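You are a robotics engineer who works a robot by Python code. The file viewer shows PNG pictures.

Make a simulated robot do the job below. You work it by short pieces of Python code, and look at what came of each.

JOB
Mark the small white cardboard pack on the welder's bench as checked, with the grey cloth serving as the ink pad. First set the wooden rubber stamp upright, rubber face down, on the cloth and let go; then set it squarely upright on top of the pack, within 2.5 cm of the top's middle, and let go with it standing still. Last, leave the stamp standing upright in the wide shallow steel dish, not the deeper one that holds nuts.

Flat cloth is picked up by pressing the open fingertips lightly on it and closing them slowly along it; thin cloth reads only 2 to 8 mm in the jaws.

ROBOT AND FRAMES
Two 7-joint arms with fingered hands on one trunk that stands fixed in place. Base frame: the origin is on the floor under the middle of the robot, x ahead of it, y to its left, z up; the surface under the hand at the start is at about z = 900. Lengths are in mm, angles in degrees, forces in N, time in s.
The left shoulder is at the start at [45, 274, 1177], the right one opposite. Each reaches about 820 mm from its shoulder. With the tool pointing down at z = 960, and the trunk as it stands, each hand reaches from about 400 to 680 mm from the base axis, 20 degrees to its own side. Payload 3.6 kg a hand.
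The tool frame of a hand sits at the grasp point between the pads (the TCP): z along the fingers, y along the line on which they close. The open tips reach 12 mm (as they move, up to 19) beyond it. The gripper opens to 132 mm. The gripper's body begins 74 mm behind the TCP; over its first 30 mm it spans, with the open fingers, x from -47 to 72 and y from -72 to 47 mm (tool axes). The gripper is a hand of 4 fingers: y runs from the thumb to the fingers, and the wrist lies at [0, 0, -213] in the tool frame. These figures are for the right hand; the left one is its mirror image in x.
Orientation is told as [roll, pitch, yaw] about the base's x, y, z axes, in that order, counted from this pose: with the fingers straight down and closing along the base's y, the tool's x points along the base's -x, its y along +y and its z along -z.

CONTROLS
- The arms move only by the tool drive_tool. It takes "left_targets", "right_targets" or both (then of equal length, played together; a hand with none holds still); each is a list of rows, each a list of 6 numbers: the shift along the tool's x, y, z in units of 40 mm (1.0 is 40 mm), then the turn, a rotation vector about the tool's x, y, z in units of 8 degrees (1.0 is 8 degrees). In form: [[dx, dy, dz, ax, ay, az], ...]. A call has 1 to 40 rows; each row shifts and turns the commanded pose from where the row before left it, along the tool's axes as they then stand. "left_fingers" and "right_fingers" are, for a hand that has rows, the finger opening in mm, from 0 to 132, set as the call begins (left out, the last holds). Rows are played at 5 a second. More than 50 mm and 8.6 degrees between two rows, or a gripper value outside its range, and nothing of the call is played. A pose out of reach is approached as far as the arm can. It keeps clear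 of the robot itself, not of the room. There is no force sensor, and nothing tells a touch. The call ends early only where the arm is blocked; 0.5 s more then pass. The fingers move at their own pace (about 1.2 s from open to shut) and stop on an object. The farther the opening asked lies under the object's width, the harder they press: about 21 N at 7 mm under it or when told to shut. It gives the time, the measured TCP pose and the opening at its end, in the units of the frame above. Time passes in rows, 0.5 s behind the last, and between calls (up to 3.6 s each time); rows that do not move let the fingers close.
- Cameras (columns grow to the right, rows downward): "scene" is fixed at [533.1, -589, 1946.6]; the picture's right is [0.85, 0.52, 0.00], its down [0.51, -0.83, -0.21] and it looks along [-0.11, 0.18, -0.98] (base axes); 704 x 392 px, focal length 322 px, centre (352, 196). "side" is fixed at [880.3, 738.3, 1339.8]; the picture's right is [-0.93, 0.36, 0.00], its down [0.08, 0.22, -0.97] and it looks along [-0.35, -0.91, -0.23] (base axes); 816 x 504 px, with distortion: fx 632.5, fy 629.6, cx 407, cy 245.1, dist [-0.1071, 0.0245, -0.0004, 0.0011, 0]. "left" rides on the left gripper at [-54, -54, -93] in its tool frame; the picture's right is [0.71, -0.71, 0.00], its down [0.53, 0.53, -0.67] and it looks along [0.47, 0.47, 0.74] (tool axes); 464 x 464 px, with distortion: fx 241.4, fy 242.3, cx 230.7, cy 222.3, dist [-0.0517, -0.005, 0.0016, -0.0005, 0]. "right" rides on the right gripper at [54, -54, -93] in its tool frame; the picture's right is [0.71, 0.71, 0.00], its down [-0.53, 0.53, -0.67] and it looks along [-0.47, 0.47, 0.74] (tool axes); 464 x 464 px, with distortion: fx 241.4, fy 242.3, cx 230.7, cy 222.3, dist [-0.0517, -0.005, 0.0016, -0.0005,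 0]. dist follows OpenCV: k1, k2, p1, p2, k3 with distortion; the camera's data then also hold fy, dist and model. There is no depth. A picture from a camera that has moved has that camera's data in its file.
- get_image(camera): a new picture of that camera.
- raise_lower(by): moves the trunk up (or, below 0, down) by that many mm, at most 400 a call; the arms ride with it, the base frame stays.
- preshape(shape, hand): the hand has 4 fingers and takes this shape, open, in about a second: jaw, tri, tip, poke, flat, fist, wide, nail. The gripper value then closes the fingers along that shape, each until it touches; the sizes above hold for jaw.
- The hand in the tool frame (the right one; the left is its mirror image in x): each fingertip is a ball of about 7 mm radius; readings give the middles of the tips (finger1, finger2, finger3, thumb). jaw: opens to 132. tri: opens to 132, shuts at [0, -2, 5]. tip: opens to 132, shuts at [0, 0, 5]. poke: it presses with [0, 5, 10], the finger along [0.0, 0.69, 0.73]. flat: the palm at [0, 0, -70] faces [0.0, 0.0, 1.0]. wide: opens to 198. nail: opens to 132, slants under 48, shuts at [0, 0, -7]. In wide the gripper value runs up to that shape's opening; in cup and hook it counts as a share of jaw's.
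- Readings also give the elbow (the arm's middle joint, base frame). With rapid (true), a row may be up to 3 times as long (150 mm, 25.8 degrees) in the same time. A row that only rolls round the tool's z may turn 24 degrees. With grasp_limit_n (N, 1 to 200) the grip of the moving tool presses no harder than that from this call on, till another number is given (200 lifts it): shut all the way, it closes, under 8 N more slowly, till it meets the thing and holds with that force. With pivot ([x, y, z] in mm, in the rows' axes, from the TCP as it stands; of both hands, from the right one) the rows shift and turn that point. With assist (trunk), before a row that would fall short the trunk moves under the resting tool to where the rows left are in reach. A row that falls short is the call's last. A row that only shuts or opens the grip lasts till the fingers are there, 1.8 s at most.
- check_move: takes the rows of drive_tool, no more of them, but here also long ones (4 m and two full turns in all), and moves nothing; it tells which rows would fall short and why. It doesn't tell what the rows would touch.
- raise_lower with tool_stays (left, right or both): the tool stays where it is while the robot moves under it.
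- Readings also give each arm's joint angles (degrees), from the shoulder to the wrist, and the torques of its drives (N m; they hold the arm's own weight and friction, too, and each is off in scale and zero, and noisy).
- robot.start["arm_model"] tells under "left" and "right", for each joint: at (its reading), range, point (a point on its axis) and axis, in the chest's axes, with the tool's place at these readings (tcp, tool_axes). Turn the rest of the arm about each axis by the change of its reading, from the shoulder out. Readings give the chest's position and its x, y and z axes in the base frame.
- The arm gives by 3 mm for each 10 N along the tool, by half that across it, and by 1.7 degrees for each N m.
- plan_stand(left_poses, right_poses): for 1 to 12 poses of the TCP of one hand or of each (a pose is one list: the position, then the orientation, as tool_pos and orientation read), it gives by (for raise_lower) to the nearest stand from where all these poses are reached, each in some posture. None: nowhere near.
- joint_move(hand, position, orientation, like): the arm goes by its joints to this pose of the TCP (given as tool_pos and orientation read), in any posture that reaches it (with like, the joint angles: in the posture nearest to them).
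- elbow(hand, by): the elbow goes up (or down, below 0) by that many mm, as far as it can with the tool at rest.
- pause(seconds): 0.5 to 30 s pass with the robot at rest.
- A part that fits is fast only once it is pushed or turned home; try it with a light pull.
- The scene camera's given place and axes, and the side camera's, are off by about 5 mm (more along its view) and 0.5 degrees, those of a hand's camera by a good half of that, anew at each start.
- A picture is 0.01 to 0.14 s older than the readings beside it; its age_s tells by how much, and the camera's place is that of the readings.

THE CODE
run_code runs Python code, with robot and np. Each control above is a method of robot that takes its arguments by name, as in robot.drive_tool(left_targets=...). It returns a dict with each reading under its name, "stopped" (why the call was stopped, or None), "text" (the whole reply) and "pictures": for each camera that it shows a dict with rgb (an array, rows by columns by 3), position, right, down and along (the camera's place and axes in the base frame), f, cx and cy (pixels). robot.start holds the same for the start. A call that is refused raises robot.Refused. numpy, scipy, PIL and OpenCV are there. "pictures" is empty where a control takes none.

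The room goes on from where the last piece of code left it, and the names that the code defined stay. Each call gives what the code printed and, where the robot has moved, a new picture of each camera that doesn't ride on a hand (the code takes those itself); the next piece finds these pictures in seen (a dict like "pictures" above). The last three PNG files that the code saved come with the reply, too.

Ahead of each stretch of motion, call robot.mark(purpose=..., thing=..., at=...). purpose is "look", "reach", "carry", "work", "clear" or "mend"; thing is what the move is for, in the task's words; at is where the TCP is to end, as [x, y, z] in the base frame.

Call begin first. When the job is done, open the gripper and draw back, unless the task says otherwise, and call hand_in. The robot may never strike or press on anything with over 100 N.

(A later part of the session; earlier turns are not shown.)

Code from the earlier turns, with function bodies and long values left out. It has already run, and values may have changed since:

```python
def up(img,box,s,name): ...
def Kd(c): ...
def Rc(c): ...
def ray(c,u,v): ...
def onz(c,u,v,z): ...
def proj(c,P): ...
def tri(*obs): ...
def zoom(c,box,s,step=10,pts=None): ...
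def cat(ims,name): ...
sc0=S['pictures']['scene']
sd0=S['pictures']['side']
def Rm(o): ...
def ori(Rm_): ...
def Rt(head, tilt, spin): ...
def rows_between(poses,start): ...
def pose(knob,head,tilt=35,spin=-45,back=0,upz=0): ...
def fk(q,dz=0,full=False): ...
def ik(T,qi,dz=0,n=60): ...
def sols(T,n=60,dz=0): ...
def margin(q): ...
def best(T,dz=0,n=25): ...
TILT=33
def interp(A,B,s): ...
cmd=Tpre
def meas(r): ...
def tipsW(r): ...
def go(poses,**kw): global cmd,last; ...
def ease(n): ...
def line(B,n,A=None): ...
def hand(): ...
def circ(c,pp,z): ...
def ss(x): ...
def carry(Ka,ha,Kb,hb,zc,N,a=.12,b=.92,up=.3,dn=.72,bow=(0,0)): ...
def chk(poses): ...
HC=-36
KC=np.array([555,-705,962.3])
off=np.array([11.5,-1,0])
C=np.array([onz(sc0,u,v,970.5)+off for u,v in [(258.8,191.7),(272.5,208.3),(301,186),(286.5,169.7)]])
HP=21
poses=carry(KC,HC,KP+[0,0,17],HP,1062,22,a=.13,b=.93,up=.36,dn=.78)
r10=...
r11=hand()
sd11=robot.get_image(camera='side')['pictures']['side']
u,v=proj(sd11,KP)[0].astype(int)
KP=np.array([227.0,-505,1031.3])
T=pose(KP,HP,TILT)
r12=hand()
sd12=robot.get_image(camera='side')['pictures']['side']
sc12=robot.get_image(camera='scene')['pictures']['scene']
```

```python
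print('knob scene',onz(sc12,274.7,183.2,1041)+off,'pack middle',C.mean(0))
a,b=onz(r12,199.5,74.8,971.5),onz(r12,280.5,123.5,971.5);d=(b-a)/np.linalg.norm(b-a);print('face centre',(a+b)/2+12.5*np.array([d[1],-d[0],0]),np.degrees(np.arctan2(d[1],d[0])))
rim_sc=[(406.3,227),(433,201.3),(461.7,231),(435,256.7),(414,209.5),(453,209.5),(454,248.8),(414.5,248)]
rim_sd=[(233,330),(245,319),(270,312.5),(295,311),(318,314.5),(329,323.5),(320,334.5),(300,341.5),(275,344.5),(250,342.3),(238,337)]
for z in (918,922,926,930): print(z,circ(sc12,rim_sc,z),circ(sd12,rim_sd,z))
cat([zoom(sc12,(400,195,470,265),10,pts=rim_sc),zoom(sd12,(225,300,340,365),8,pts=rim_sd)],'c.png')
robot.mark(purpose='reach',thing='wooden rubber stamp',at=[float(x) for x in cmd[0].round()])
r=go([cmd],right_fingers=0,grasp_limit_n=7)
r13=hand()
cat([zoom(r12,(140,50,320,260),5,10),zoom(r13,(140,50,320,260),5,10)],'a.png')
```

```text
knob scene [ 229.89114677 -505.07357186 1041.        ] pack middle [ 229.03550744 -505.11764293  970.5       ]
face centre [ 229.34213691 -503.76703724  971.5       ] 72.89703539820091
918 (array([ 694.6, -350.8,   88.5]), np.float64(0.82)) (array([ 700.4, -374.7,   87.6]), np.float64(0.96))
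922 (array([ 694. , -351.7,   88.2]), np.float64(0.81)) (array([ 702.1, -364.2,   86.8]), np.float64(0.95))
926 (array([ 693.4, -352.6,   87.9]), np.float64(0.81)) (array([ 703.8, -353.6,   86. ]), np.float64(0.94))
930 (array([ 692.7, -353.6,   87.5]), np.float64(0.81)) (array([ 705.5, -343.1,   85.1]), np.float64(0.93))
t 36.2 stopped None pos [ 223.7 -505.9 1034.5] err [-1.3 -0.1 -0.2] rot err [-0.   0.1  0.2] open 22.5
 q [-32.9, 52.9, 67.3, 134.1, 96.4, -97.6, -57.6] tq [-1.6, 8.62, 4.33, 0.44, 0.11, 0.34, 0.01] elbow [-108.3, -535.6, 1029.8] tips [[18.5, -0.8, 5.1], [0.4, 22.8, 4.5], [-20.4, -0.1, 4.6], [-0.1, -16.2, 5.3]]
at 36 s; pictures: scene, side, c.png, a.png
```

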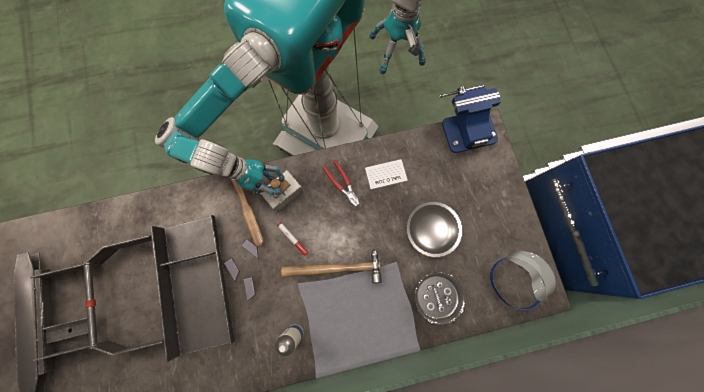

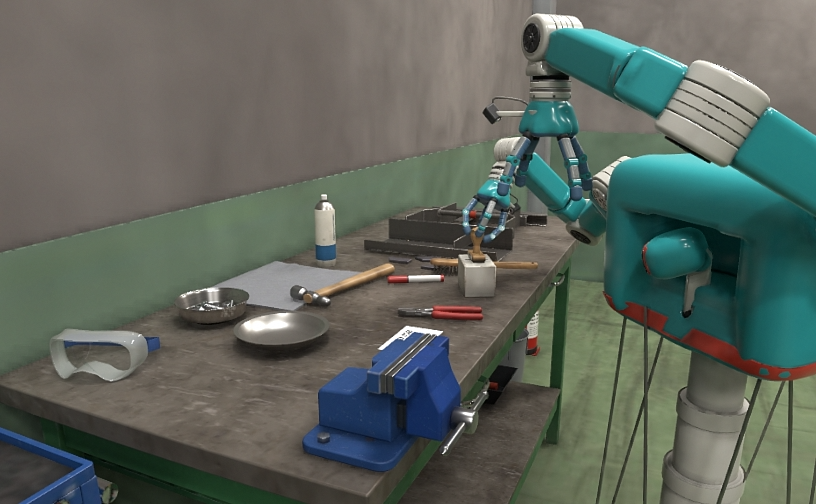

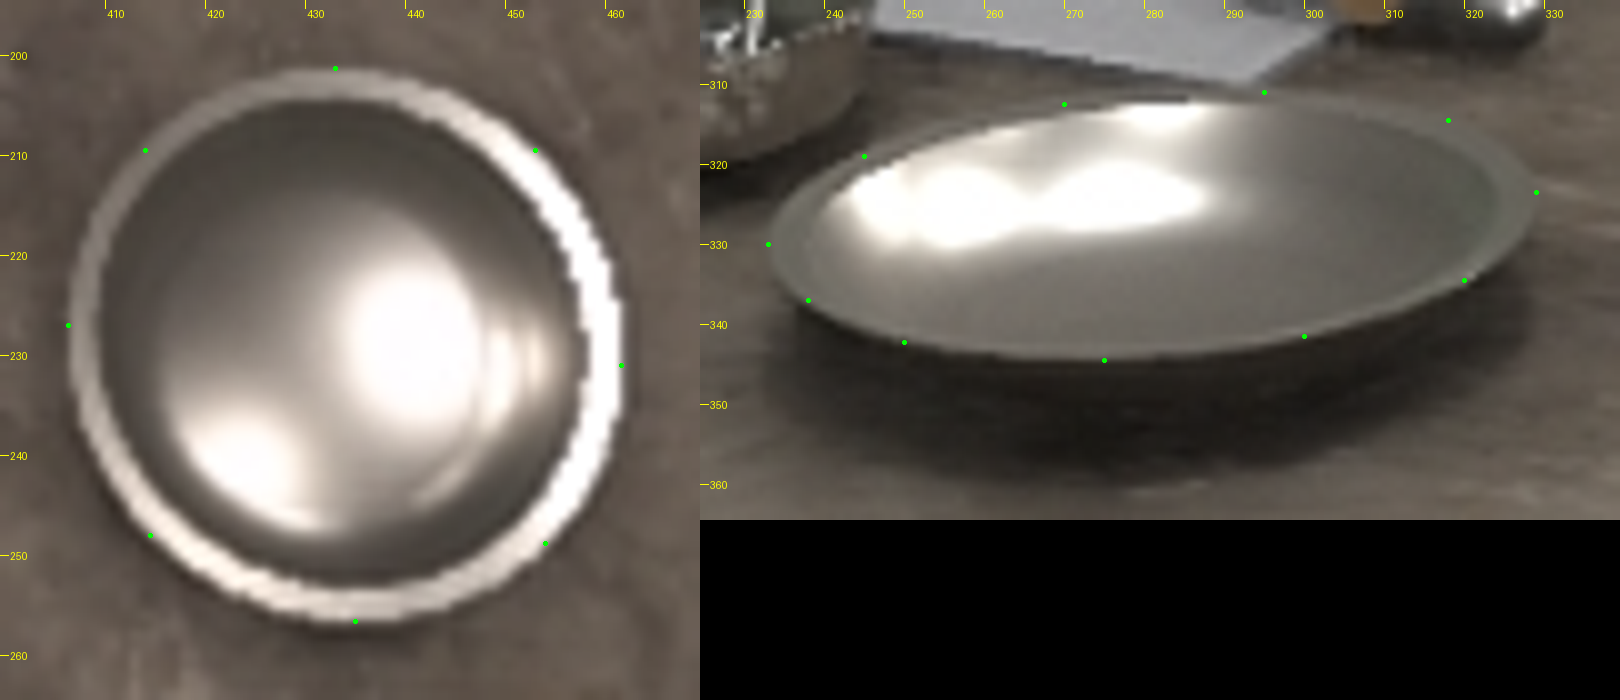

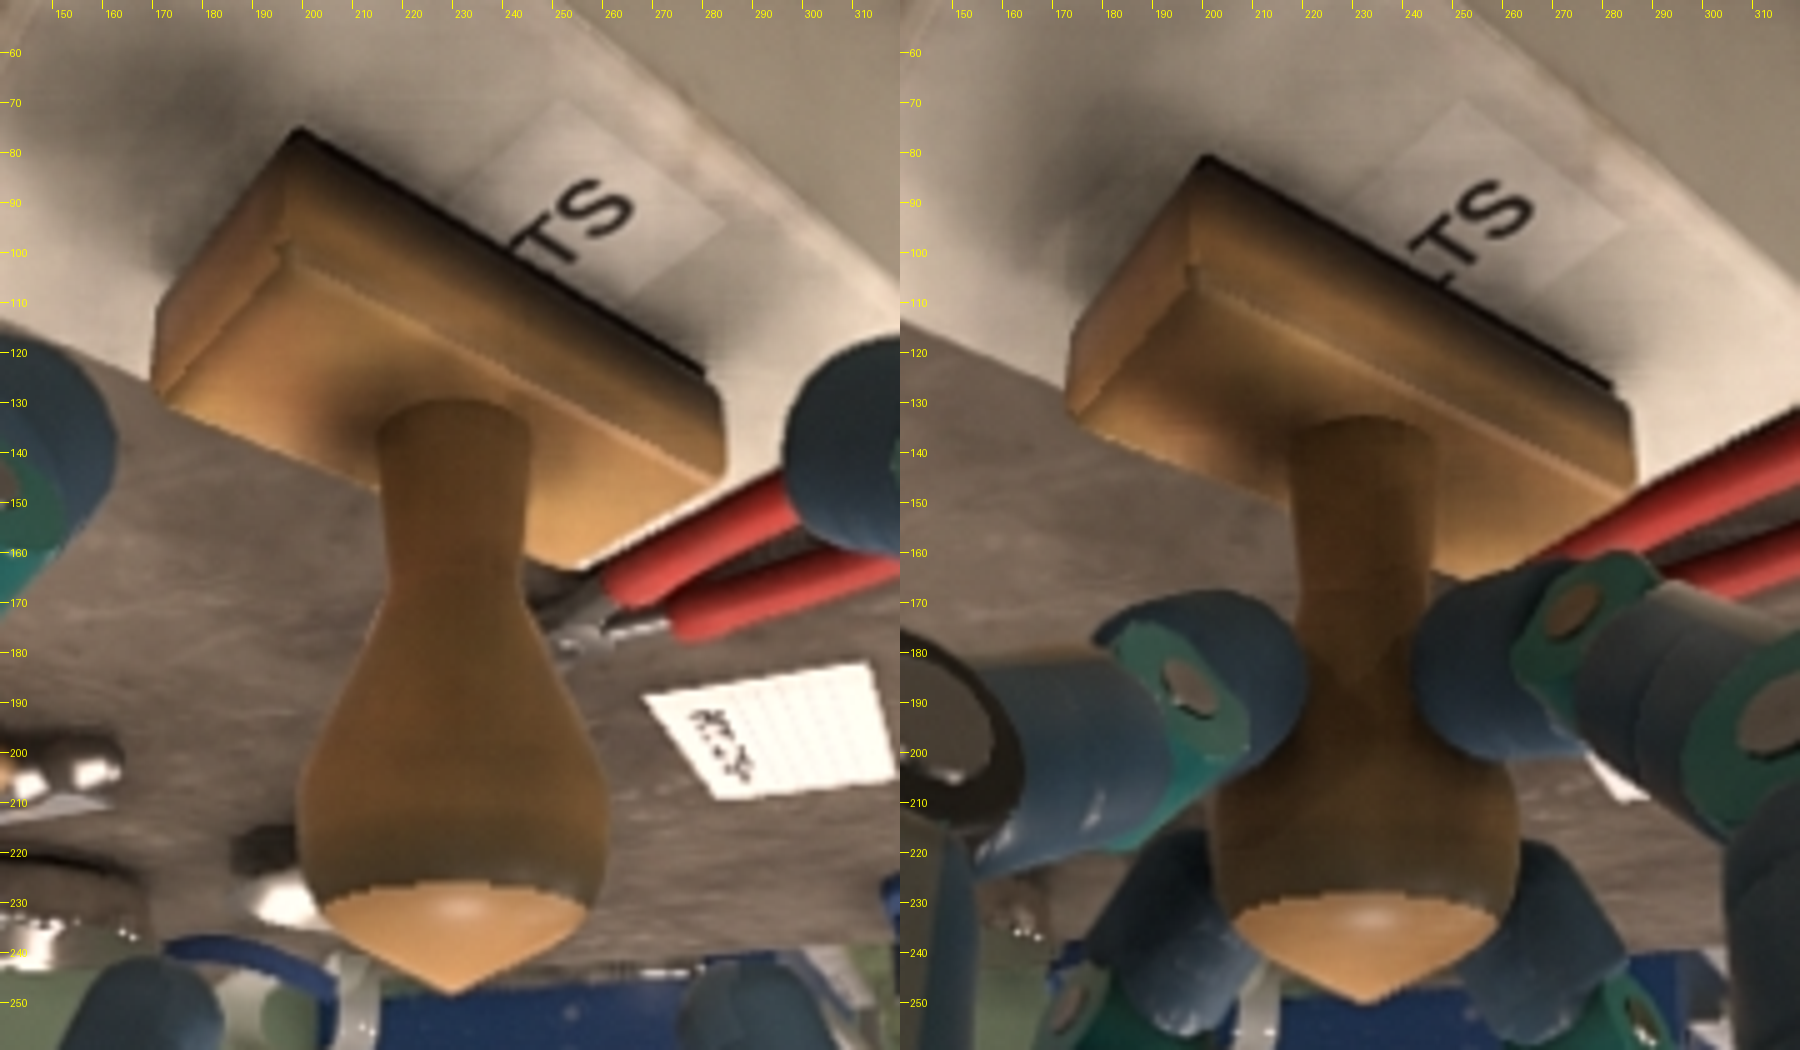

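```python
KD=np.array([703,-353.5,962.0]);HD=-5
poses=carry(KP,HP,[703,-353.5,984],HD,1058,23,a=.10,b=.93,up=.22,dn=.48)
ok=chk(poses+[pose(KD,HD,TILT),pose(KD,HD,TILT,back=110,upz=20)])
q=np.array(last['right_joint angles'])
for T in poses:
    q,e=ik(T,q);p,M,J,A=fk(q,full=True);print(T[0].round(),q.round(),round(e,1),'elb',J[3].round())
```

```text
max step 127.2 2.0 every row is in reach
[ 225. -506. 1037.] [-33.  55.  69. 133.  98. -98. -56.] 0.0 elb [-103. -543. 1028.]
[ 225. -506. 1044.] [-33.  56.  70. 133.  99. -99. -55.] 0.1 elb [-101. -546. 1032.]
[ 227. -505. 1052.] [-32.  57.  71. 133. 100. -99. -54.] 0.1 elb [ -97. -550. 1037.]
[ 236. -502. 1058.] [-31.  59.  70. 132. 100. -99. -52.] 0.2 elb [ -90. -556. 1045.]
[ 251. -497. 1061.] [-30.  62.  68. 132.  99. -97. -49.] 0.0 elb [ -78. -563. 1054.]
[ 272. -491. 1061.] [-29.  65.  64. 132.  97. -94. -45.] 0.0 elb [ -64. -571. 1064.]
[ 297. -483. 1061.] [-26.  70.  58. 131.  95. -90. -41.] 0.0 elb [ -46. -580. 1079.]
[ 327. -473. 1061.] [-23.  75.  52. 129.  92. -86. -36.] 0.0 elb [ -24. -588. 1100.]
[ 360. -463. 1061.] [-20.  82.  43. 127.  91. -80. -31.] 0.0 elb [ 1.000e+00 -5.940e+02  1.128e+03]
[ 395. -451. 1061.] [-14.  91.  33. 124.  90. -72. -25.] 0.2 elb [  28. -595. 1167.]
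[ 431. -440. 1061.] [ -7. 106.  16. 119.  94. -58. -20.] 0.1 elb [  54. -581. 1237.]
[ 469. -428. 1060.] [-20. 128.  15. 113. 108. -37. -21.] 0.2 elb [  93. -527. 1332.]
[ 506. -416. 1056.] [-32. 138.  22. 105. 114. -32. -21.] 0.0 elb [ 133. -495. 1349.]
[ 542. -404. 1050.] [-41. 145.  27.  98. 119. -30. -21.] 0.2 elb [ 170. -468. 1350.]
[ 577. -393. 1042.] [-53. 147.  40.  89. 114. -34. -16.] 0.8 elb [ 199. -464. 1327.]
[ 608. -383. 1034.] [-66. 147.  58.  80. 106. -41. -13.] 17.8 elb [ 218. -470. 1293.]
[ 637. -374. 1025.] [-66. 147.  57.  73. 109. -40. -14.] 79.4 elb [ 218. -470. 1292.]
[ 661. -366. 1015.] [-66. 147.  56.  67. 113. -39. -15.] 130.5 elb [ 218. -471. 1292.]
[ 680. -360. 1007.] [-66. 147.  55.  64. 115. -38. -15.] 170.4 elb [ 218. -471. 1291.]
[ 694. -356.  999.] [-66. 147.  54.  61. 117. -37. -15.] 198.1 elb [ 218. -471. 1291.]
[ 700. -353.  993.] [-66. 147.  53.  60. 118. -36. -14.] 212.7 elb [ 218. -472. 1291.]
[ 701. -353.  989.] [-66. 147.  52.  61. 118. -35. -14.] 215.6 elb [ 218. -472. 1291.]
[ 701. -353.  987.] [-66. 147.  52.  61. 118. -35. -14.] 216.2 elb [ 218. -472. 1290.]
at 36 s; pictures: scene, side
```

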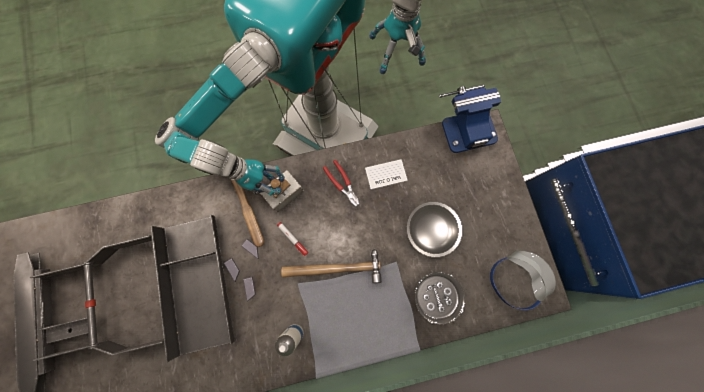

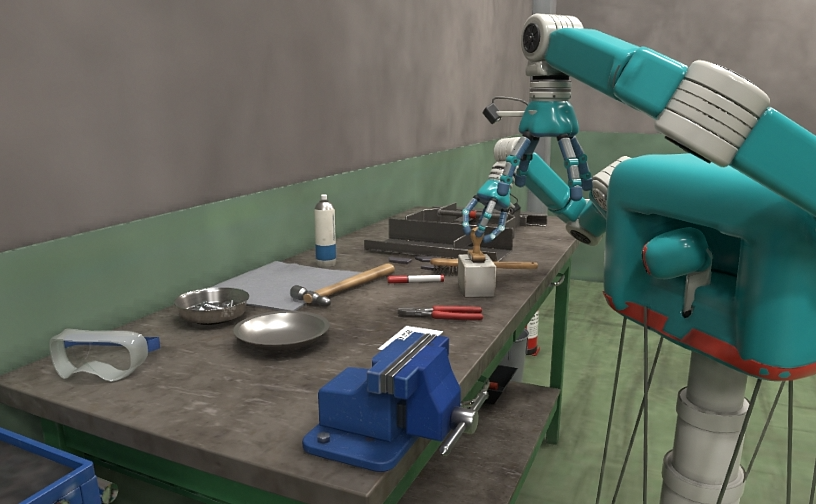

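```python
if chk(poses):
    robot.mark(purpose='carry',thing='wooden rubber stamp to the wide shallow steel dish',at=[float(x) for x in pose(KD,HD,TILT)[0].round()])
    r=go(poses)
    r14=hand();sd14=robot.get_image(camera='side')['pictures']['side']
    u,v=proj(sd14,KD)[0].astype(int)
    th=np.linspace(0,2*np.pi,24,endpoint=False);rim=np.c_[704+86.5*np.cos(th),-353.5+86.5*np.sin(th),926+0*th]
    cat([zoom(r14,(0,0,464,464),2,50,pts=proj(r14,rim)),zoom(sd14,(u-60,v-45,u+60,v+65),8)],'a.png')
    cat([zoom(r13,(140,50,320,260),5,10),zoom(r14,(140,50,320,260),5,10)],'b.png')
```

```text
max step 39.2 2.0 every row is in reach
t 41.7 stopped None pos [ 701.9 -354.3  987.3] err [ 1.1 -1.  -0.1] rot err [ 0.2 -0.   0.2] open 22.6
 q [65.7, 43.6, -37.0, 61.7, 50.4, -74.8, -18.2] tq [15.67, 6.63, 5.04, 2.54, -0.14, 0.27, 0.09] elbow [312.1, -428.0, 1108.5] tips [[18.5, -0.8, 5.1], [0.4, 22.8, 4.5], [-19.5, 0.4, 5.0], [-0.1, -15.6, 4.9]]
at 42 s; pictures: scene, side, a.png, b.png
```

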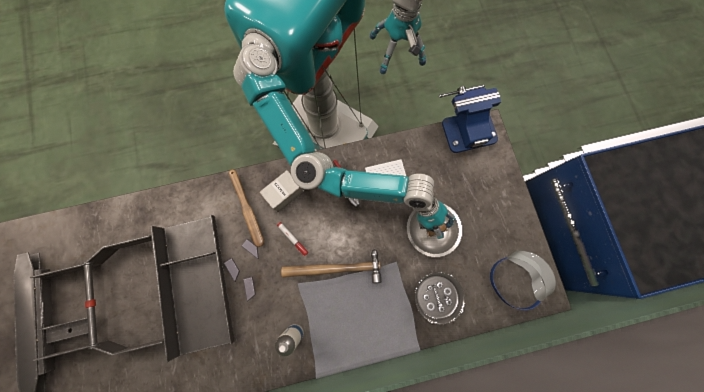

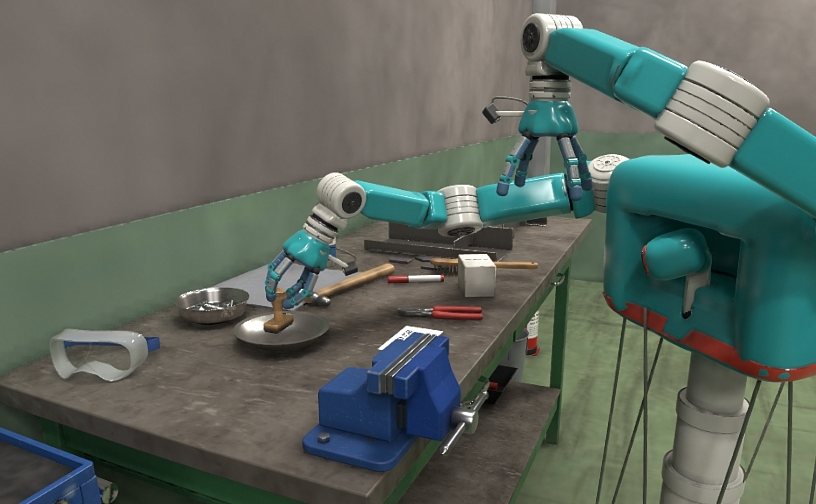

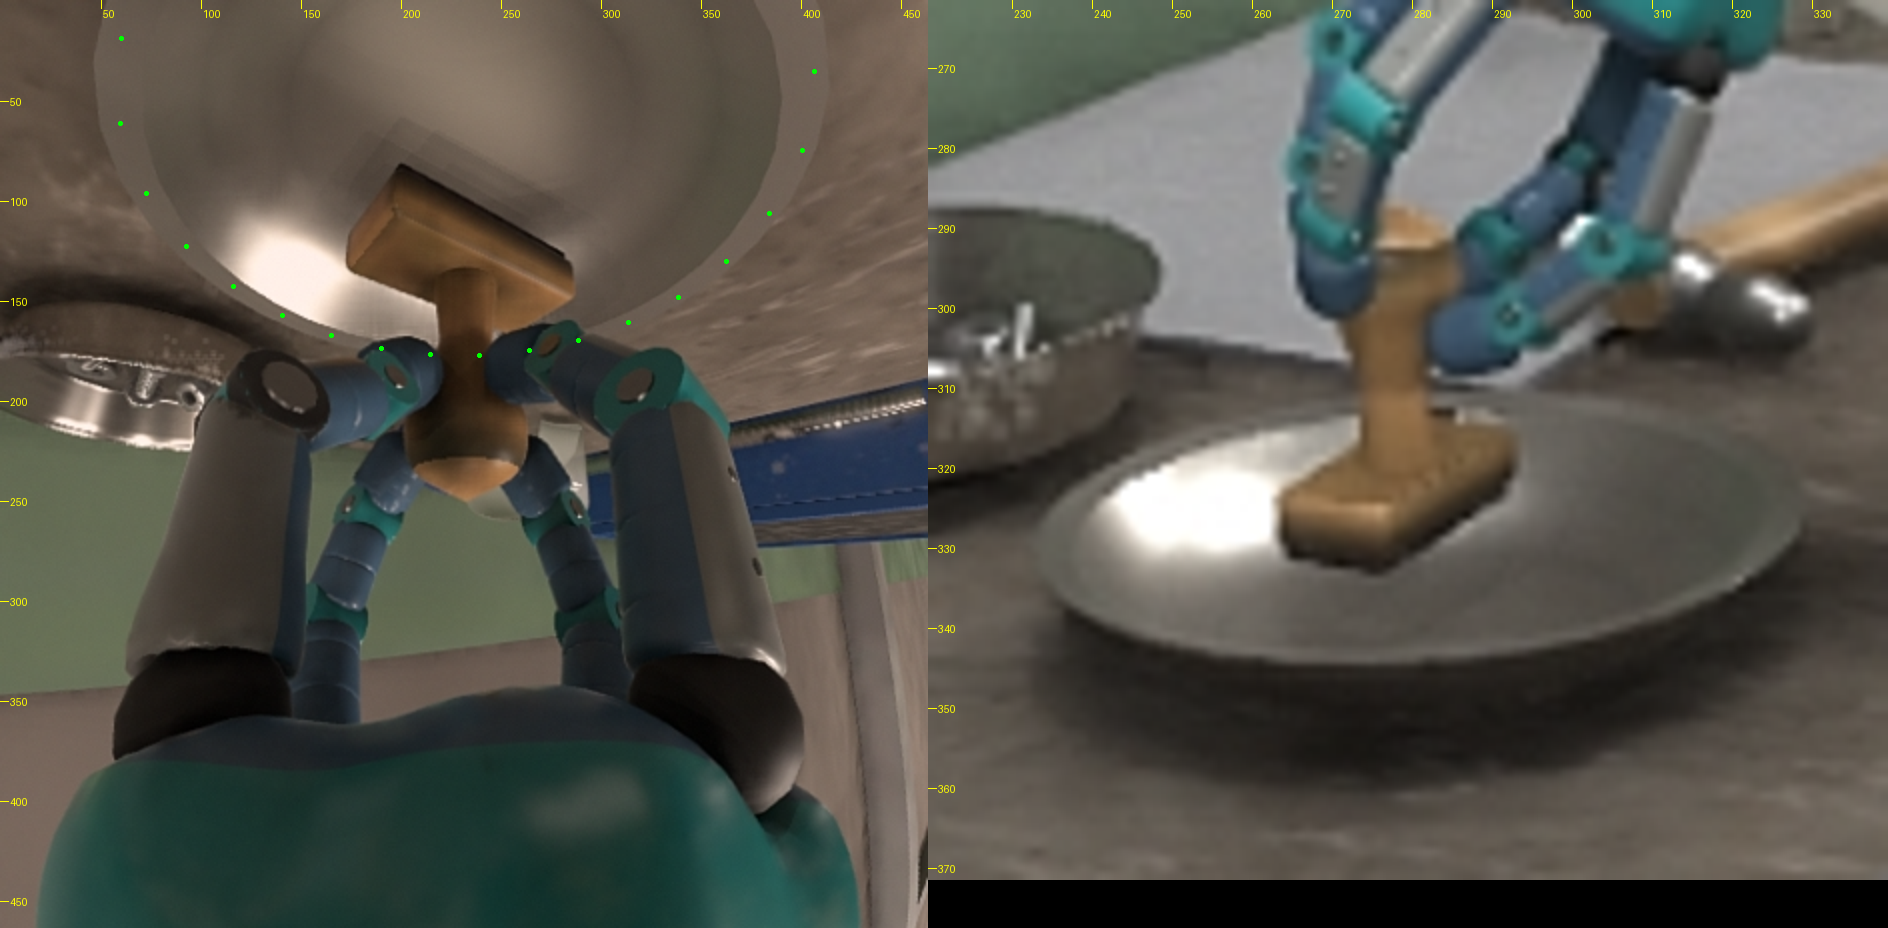

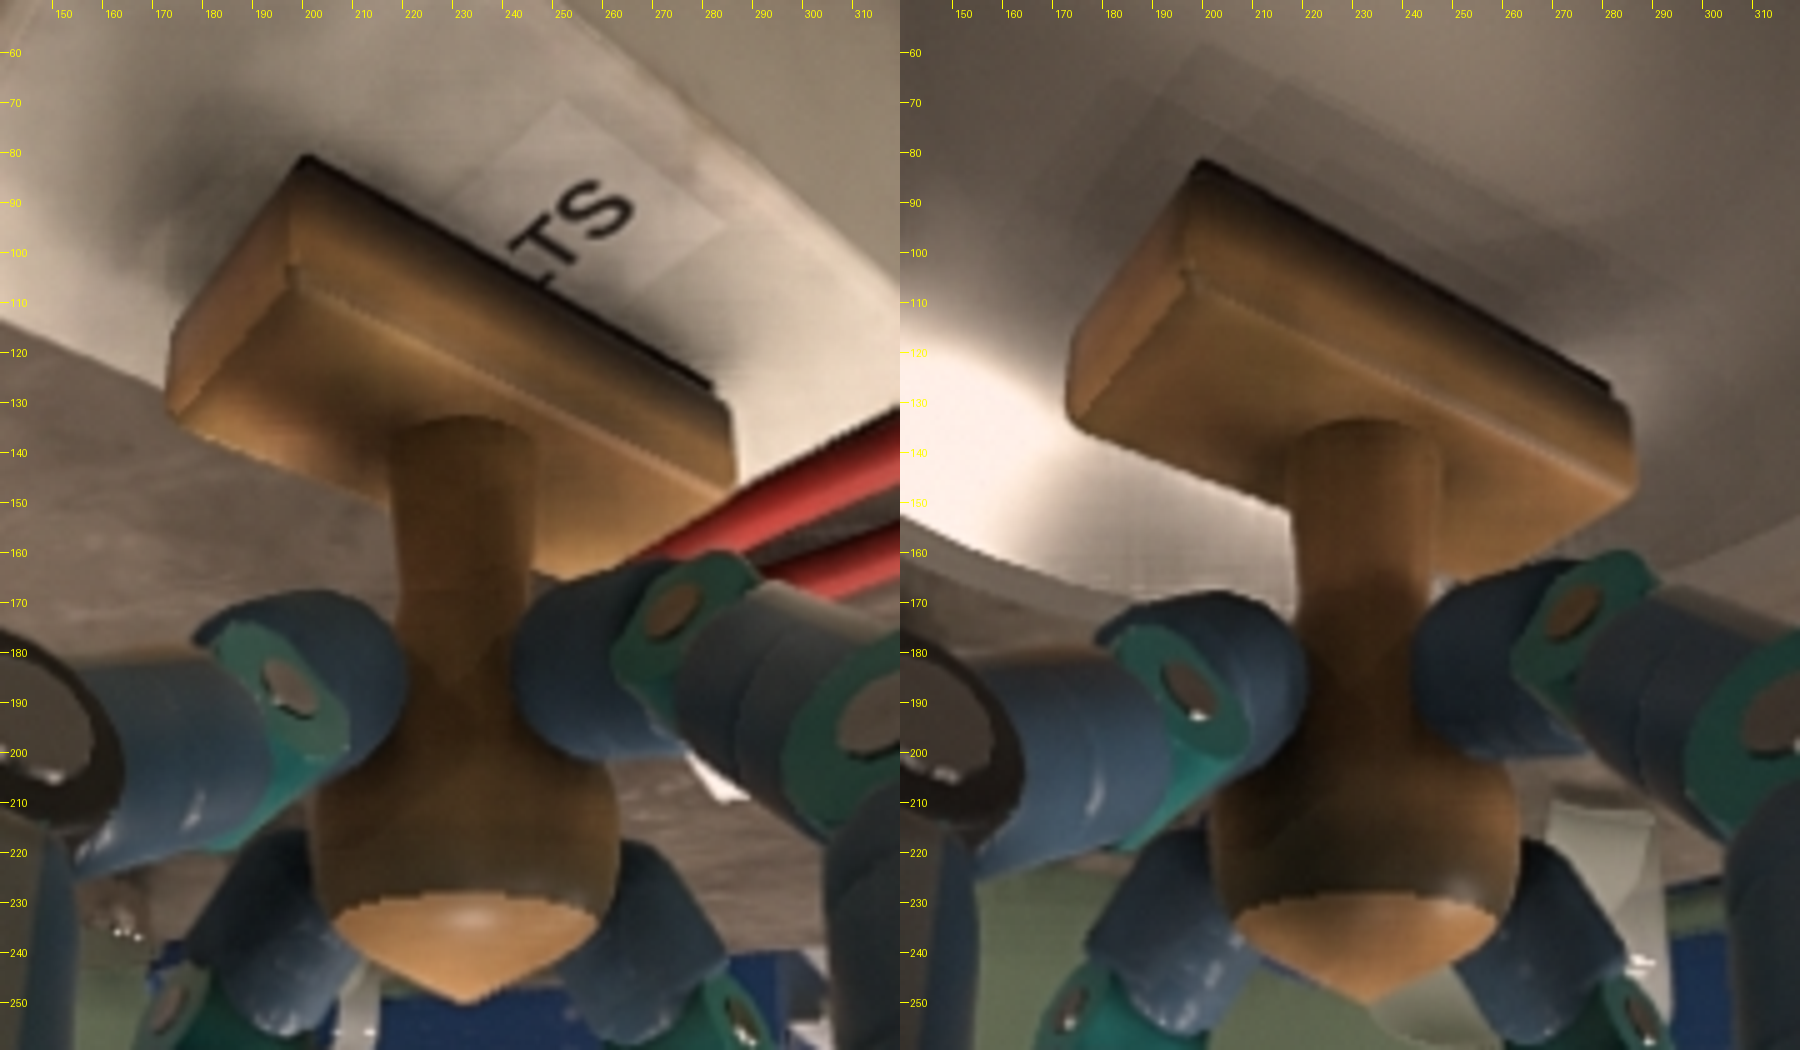

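```python
rim_h=[(46.5,32),(53,70),(70,103),(100,135),(140,160),(300,165),(340,145),(380,110),(405,75),(414,40)]
for z in (924,926,928): print(z,circ(r14,rim_h,z))
KD=np.array([699.5,-354.5,962.5])
r=go(line(pose(KD,HD,TILT),6))
r15=hand();sd15=robot.get_image(camera='side')['pictures']['side']
cat([zoom(r15,(0,0,464,464),2,50),zoom(sd15,(u-60,v-45,u+60,v+65),8)],'a.png')
cat([zoom(r14,(140,50,320,260),5,10),zoom(r15,(140,50,320,260),5,10)],'b.png')
```

```text
924 (array([ 703.9, -355.9,   89.8]), np.float64(1.17))
926 (array([ 701.5, -355.6,   88. ]), np.float64(1.15))
928 (array([ 699.2, -355.4,   86.2]), np.float64(1.12))
t 43.4 stopped None pos [ 696.3 -354.6  964.8] err [-1.  -0.3 -1.1] rot err [ 0.2 -0.   0.2] open 21.6
 q [62.9, 43.7, -37.2, 63.4, 49.5, -73.1, -17.1] tq [15.54, 6.0, 5.05, 2.19, -0.14, 0.32, 0.03] elbow [306.7, -431.4, 1094.1] tips [[18.5, -0.8, 5.1], [0.4, 22.8, 4.5], [-19.5, 0.4, 5.0], [0.1, -15.5, 5.2]]
at 43 s; pictures: scene, side, a.png, b.png
```

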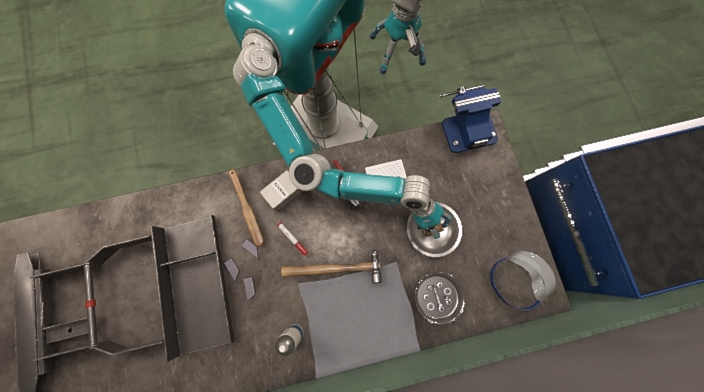

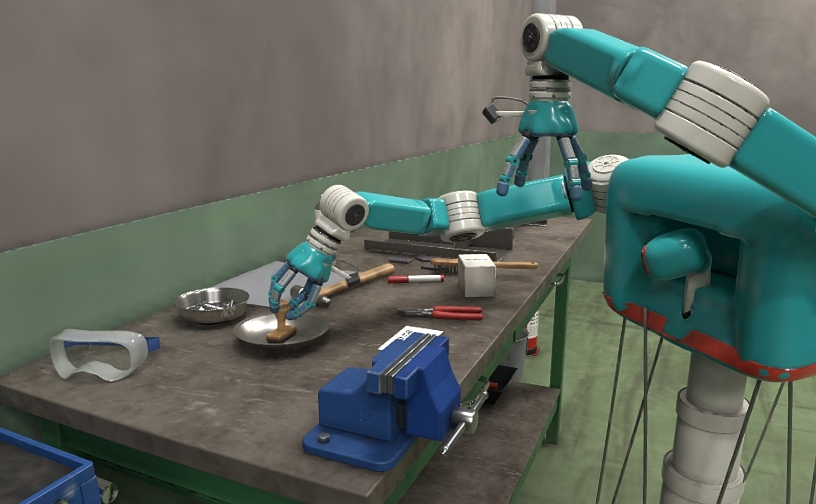

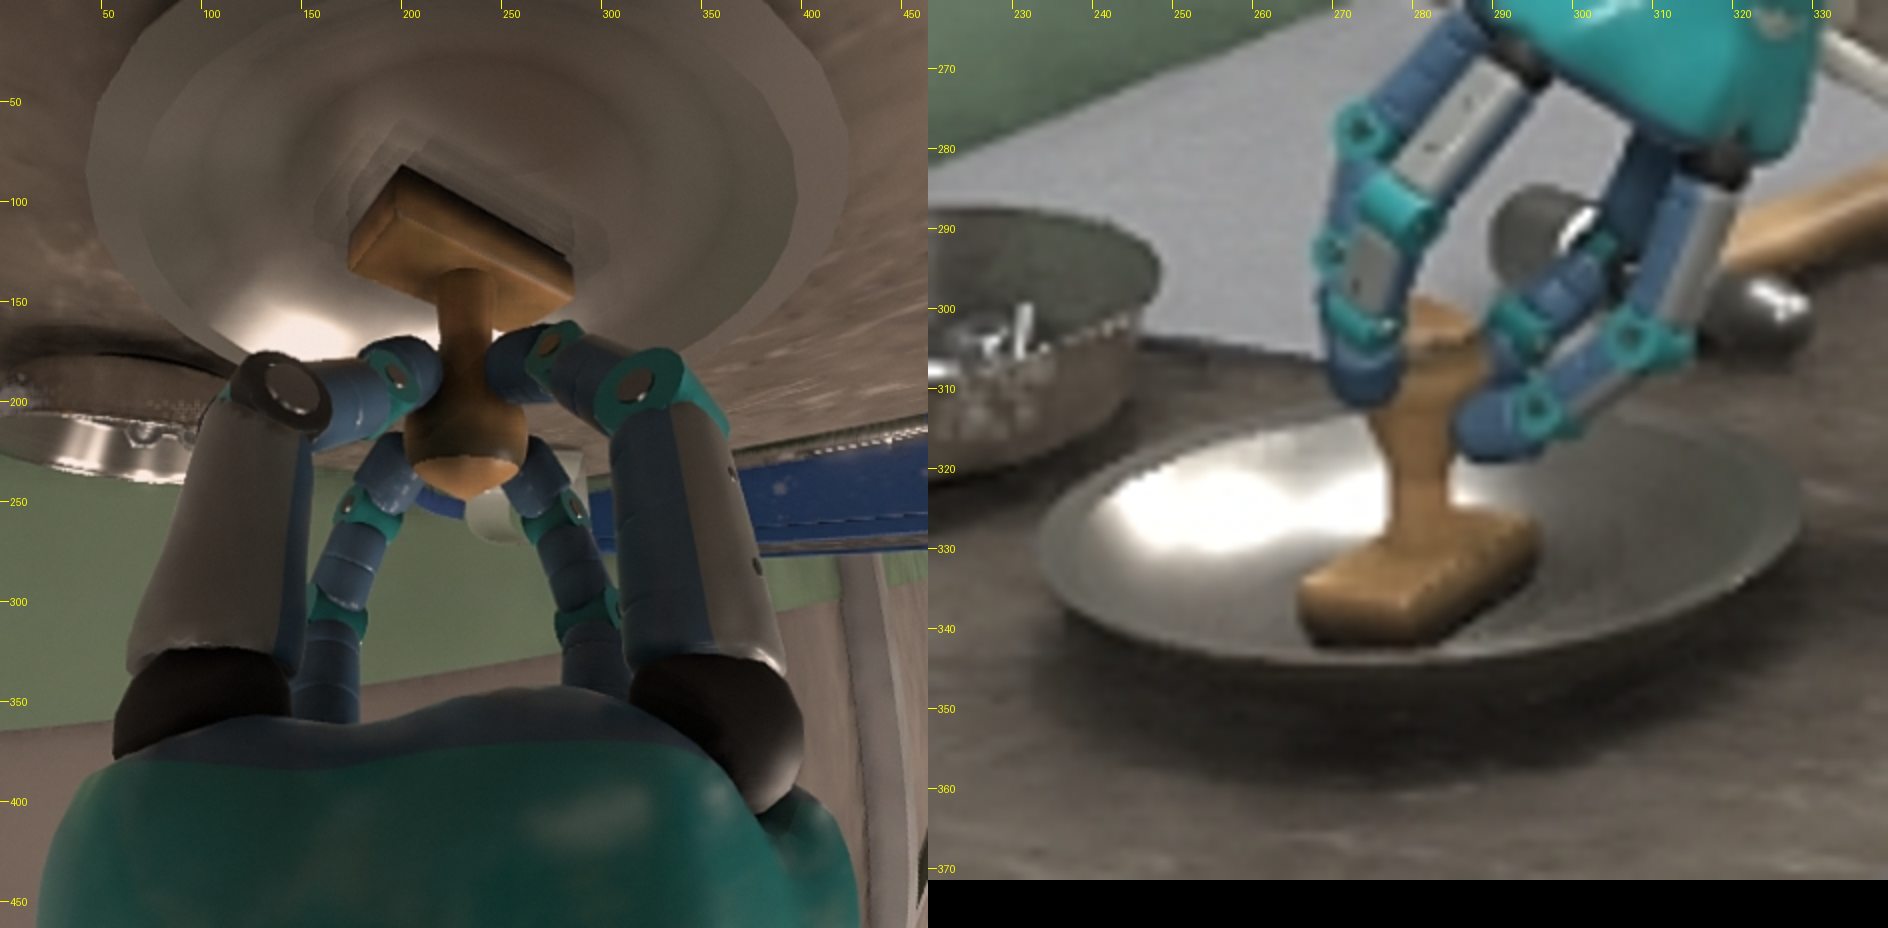

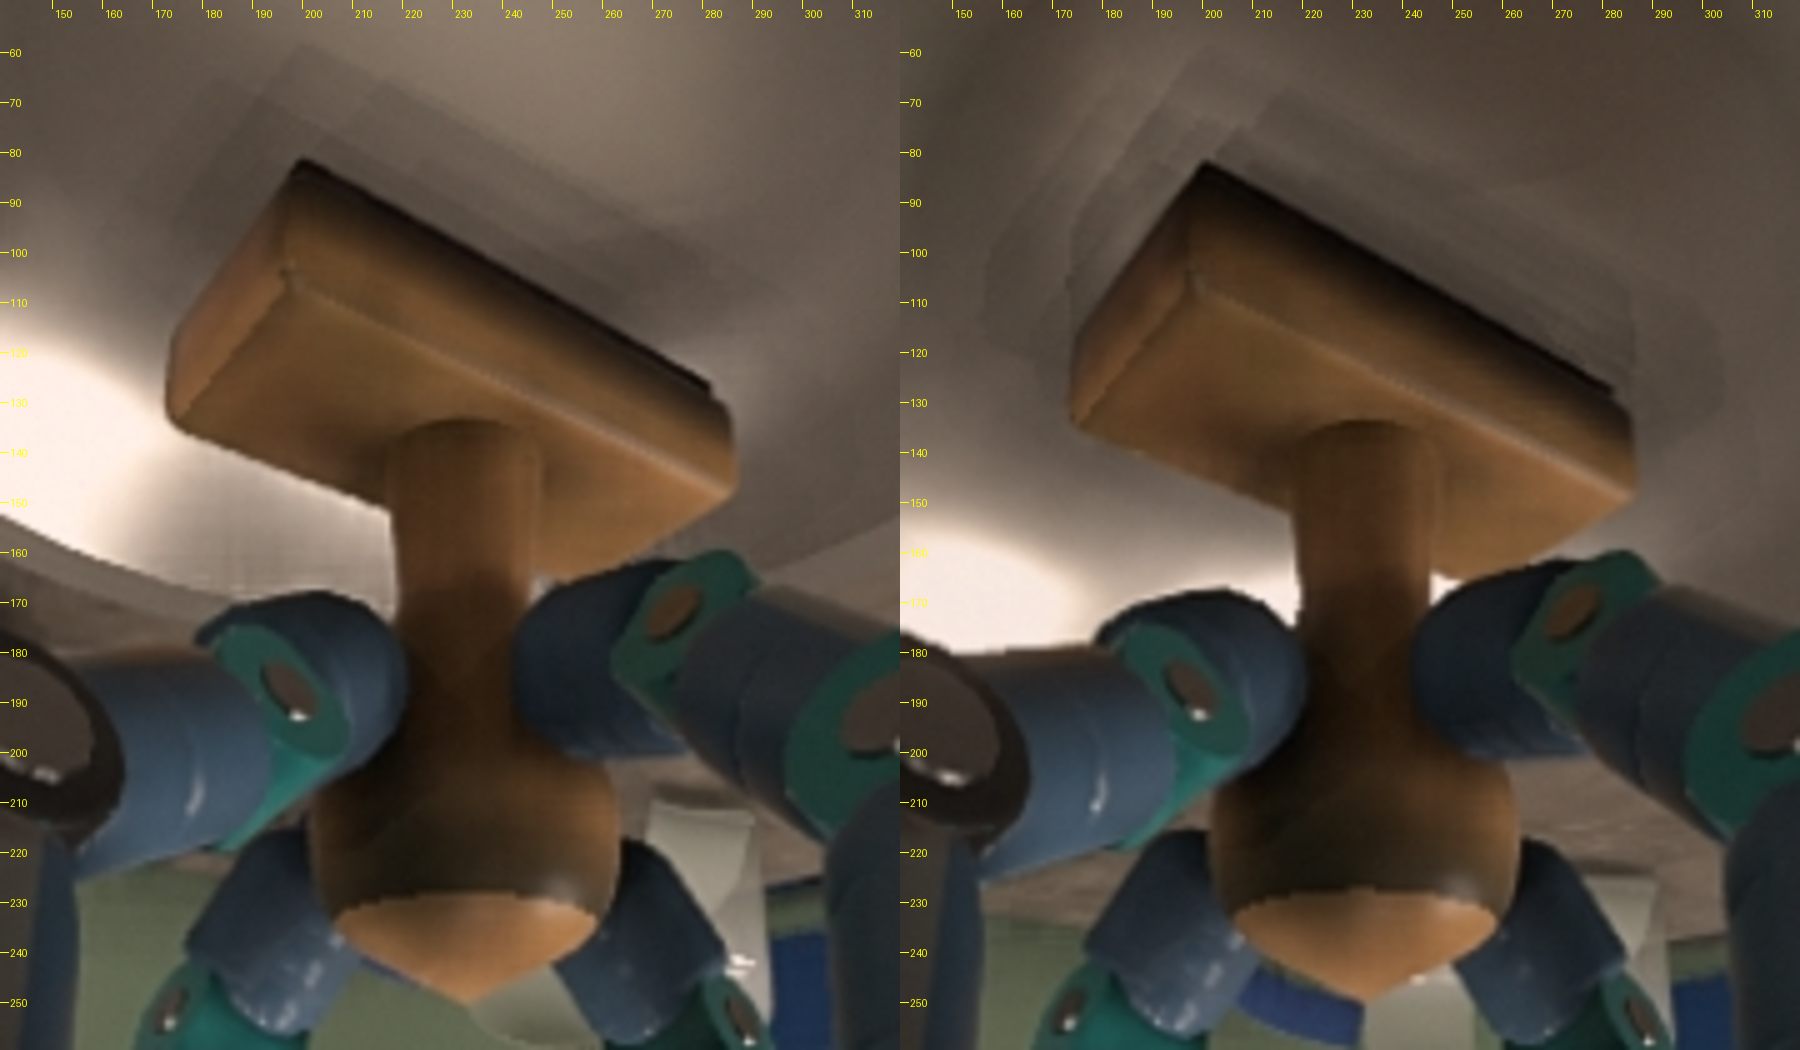

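```python
KD=np.array([699.5,-354.5,960.5])
r=go(line(pose(KD,HD,TILT),2))
r16=hand()
cat([zoom(r15,(140,50,320,260),5,10),zoom(r16,(140,50,320,260),5,10)],'b.png')
```

```text
t 44.3 stopped None pos [ 696.3 -354.9  963.8] err [-1.  -0.6 -0.1] rot err [ 0.2 -0.   0.2] open 22.3
 q [62.7, 43.6, -37.2, 63.6, 49.4, -73.0, -17.0] tq [15.79, 6.16, 4.79, 2.03, -0.12, 0.17, 0.03] elbow [307.3, -429.7, 1093.0] tips [[18.5, -0.8, 5.1], [0.4, 22.8, 4.5], [-19.5, 0.4, 5.0], [0.6, -15.5, 6.1]]
at 44 s; pictures: scene, side, b.png
```

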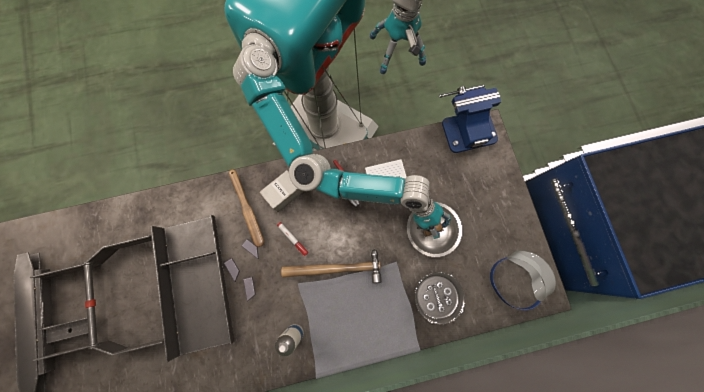

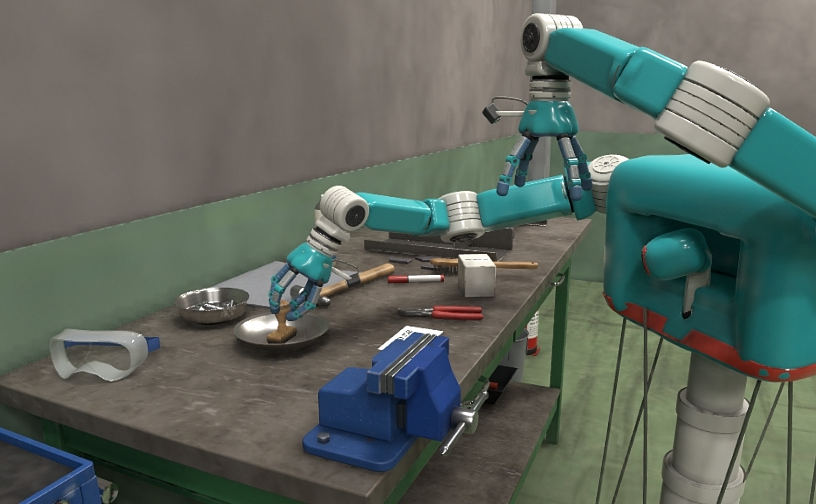

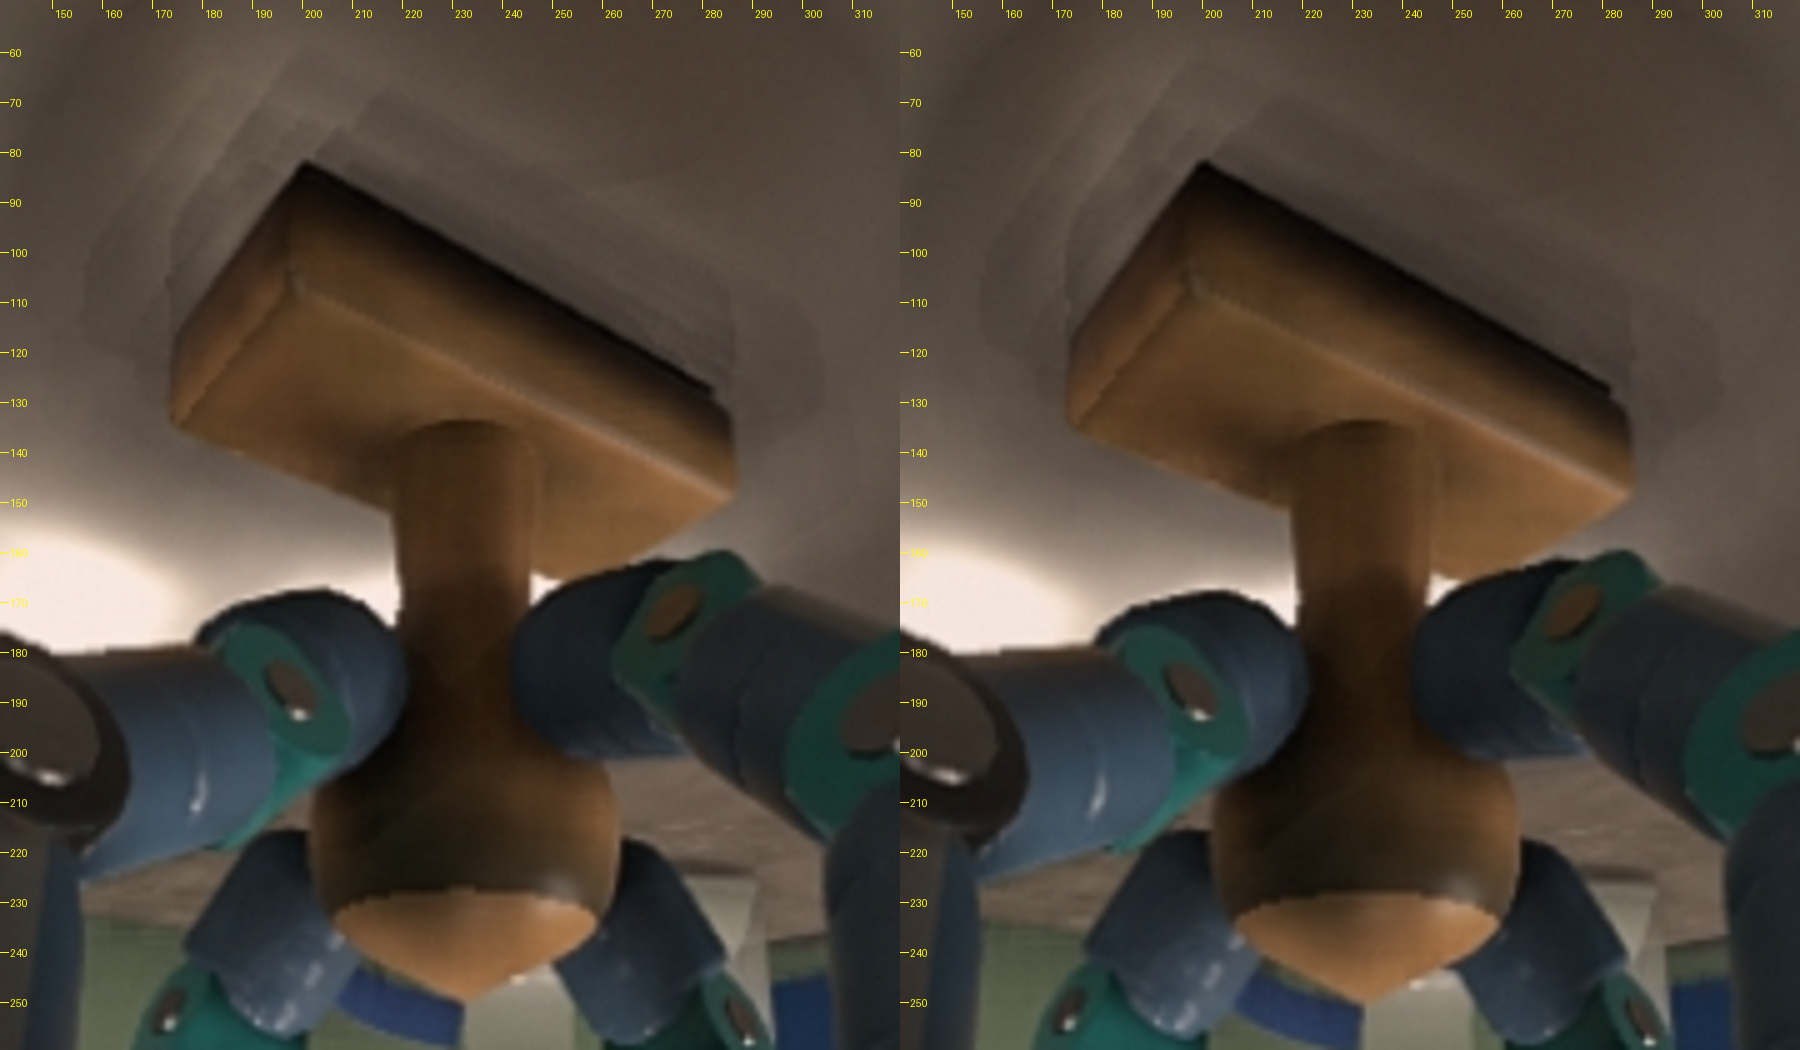

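```python
Tend=pose(KD,HD,TILT,back=140,upz=30)
poses=[cmd]*4+line(Tend,9)
if chk(poses):
    robot.mark(purpose='clear',thing='wooden rubber stamp in the wide shallow steel dish',at=[float(x) for x in Tend[0].round()])
    r=go(poses,right_fingers=88)
    r17=hand();sd17=robot.get_image(camera='side')['pictures']['side'];sc17=robot.get_image(camera='scene')['pictures']['scene']
    cat([zoom(r17,(0,0,464,464),2,50),zoom(sd17,(u-60,v-45,u+60,v+65),8)],'a.png')
    cat([zoom(sc0,(220,90,570,392),3,50),zoom(sc17,(220,90,570,392),3,50)],'b.png')
    cat([zoom(sd0,(160,180,550,400),2,50),zoom(sd17,(160,180,550,400),2,50)],'c.png')
```

```text
max step 28.8 0.0 every row is in reach
t 48.3 stopped None pos [ 621.1 -346.7 1110.4] err [-0.3  1.  -0.9] rot err [ 0.2 -0.   0.2] open 88.0
 q [67.9, 54.7, -30.1, 86.0, 57.3, -94.9, -8.7] tq [13.95, 6.17, 5.26, 1.26, -0.15, 0.18, 0.05] elbow [293.0, -469.1, 1151.5] tips [[50.0, 0.2, 5.9], [-0.1, 50.1, 4.8], [-50.9, -0.9, 5.1], [0.6, -50.3, 4.7]]
at 48 s; pictures: scene, side, a.png, c.png
```

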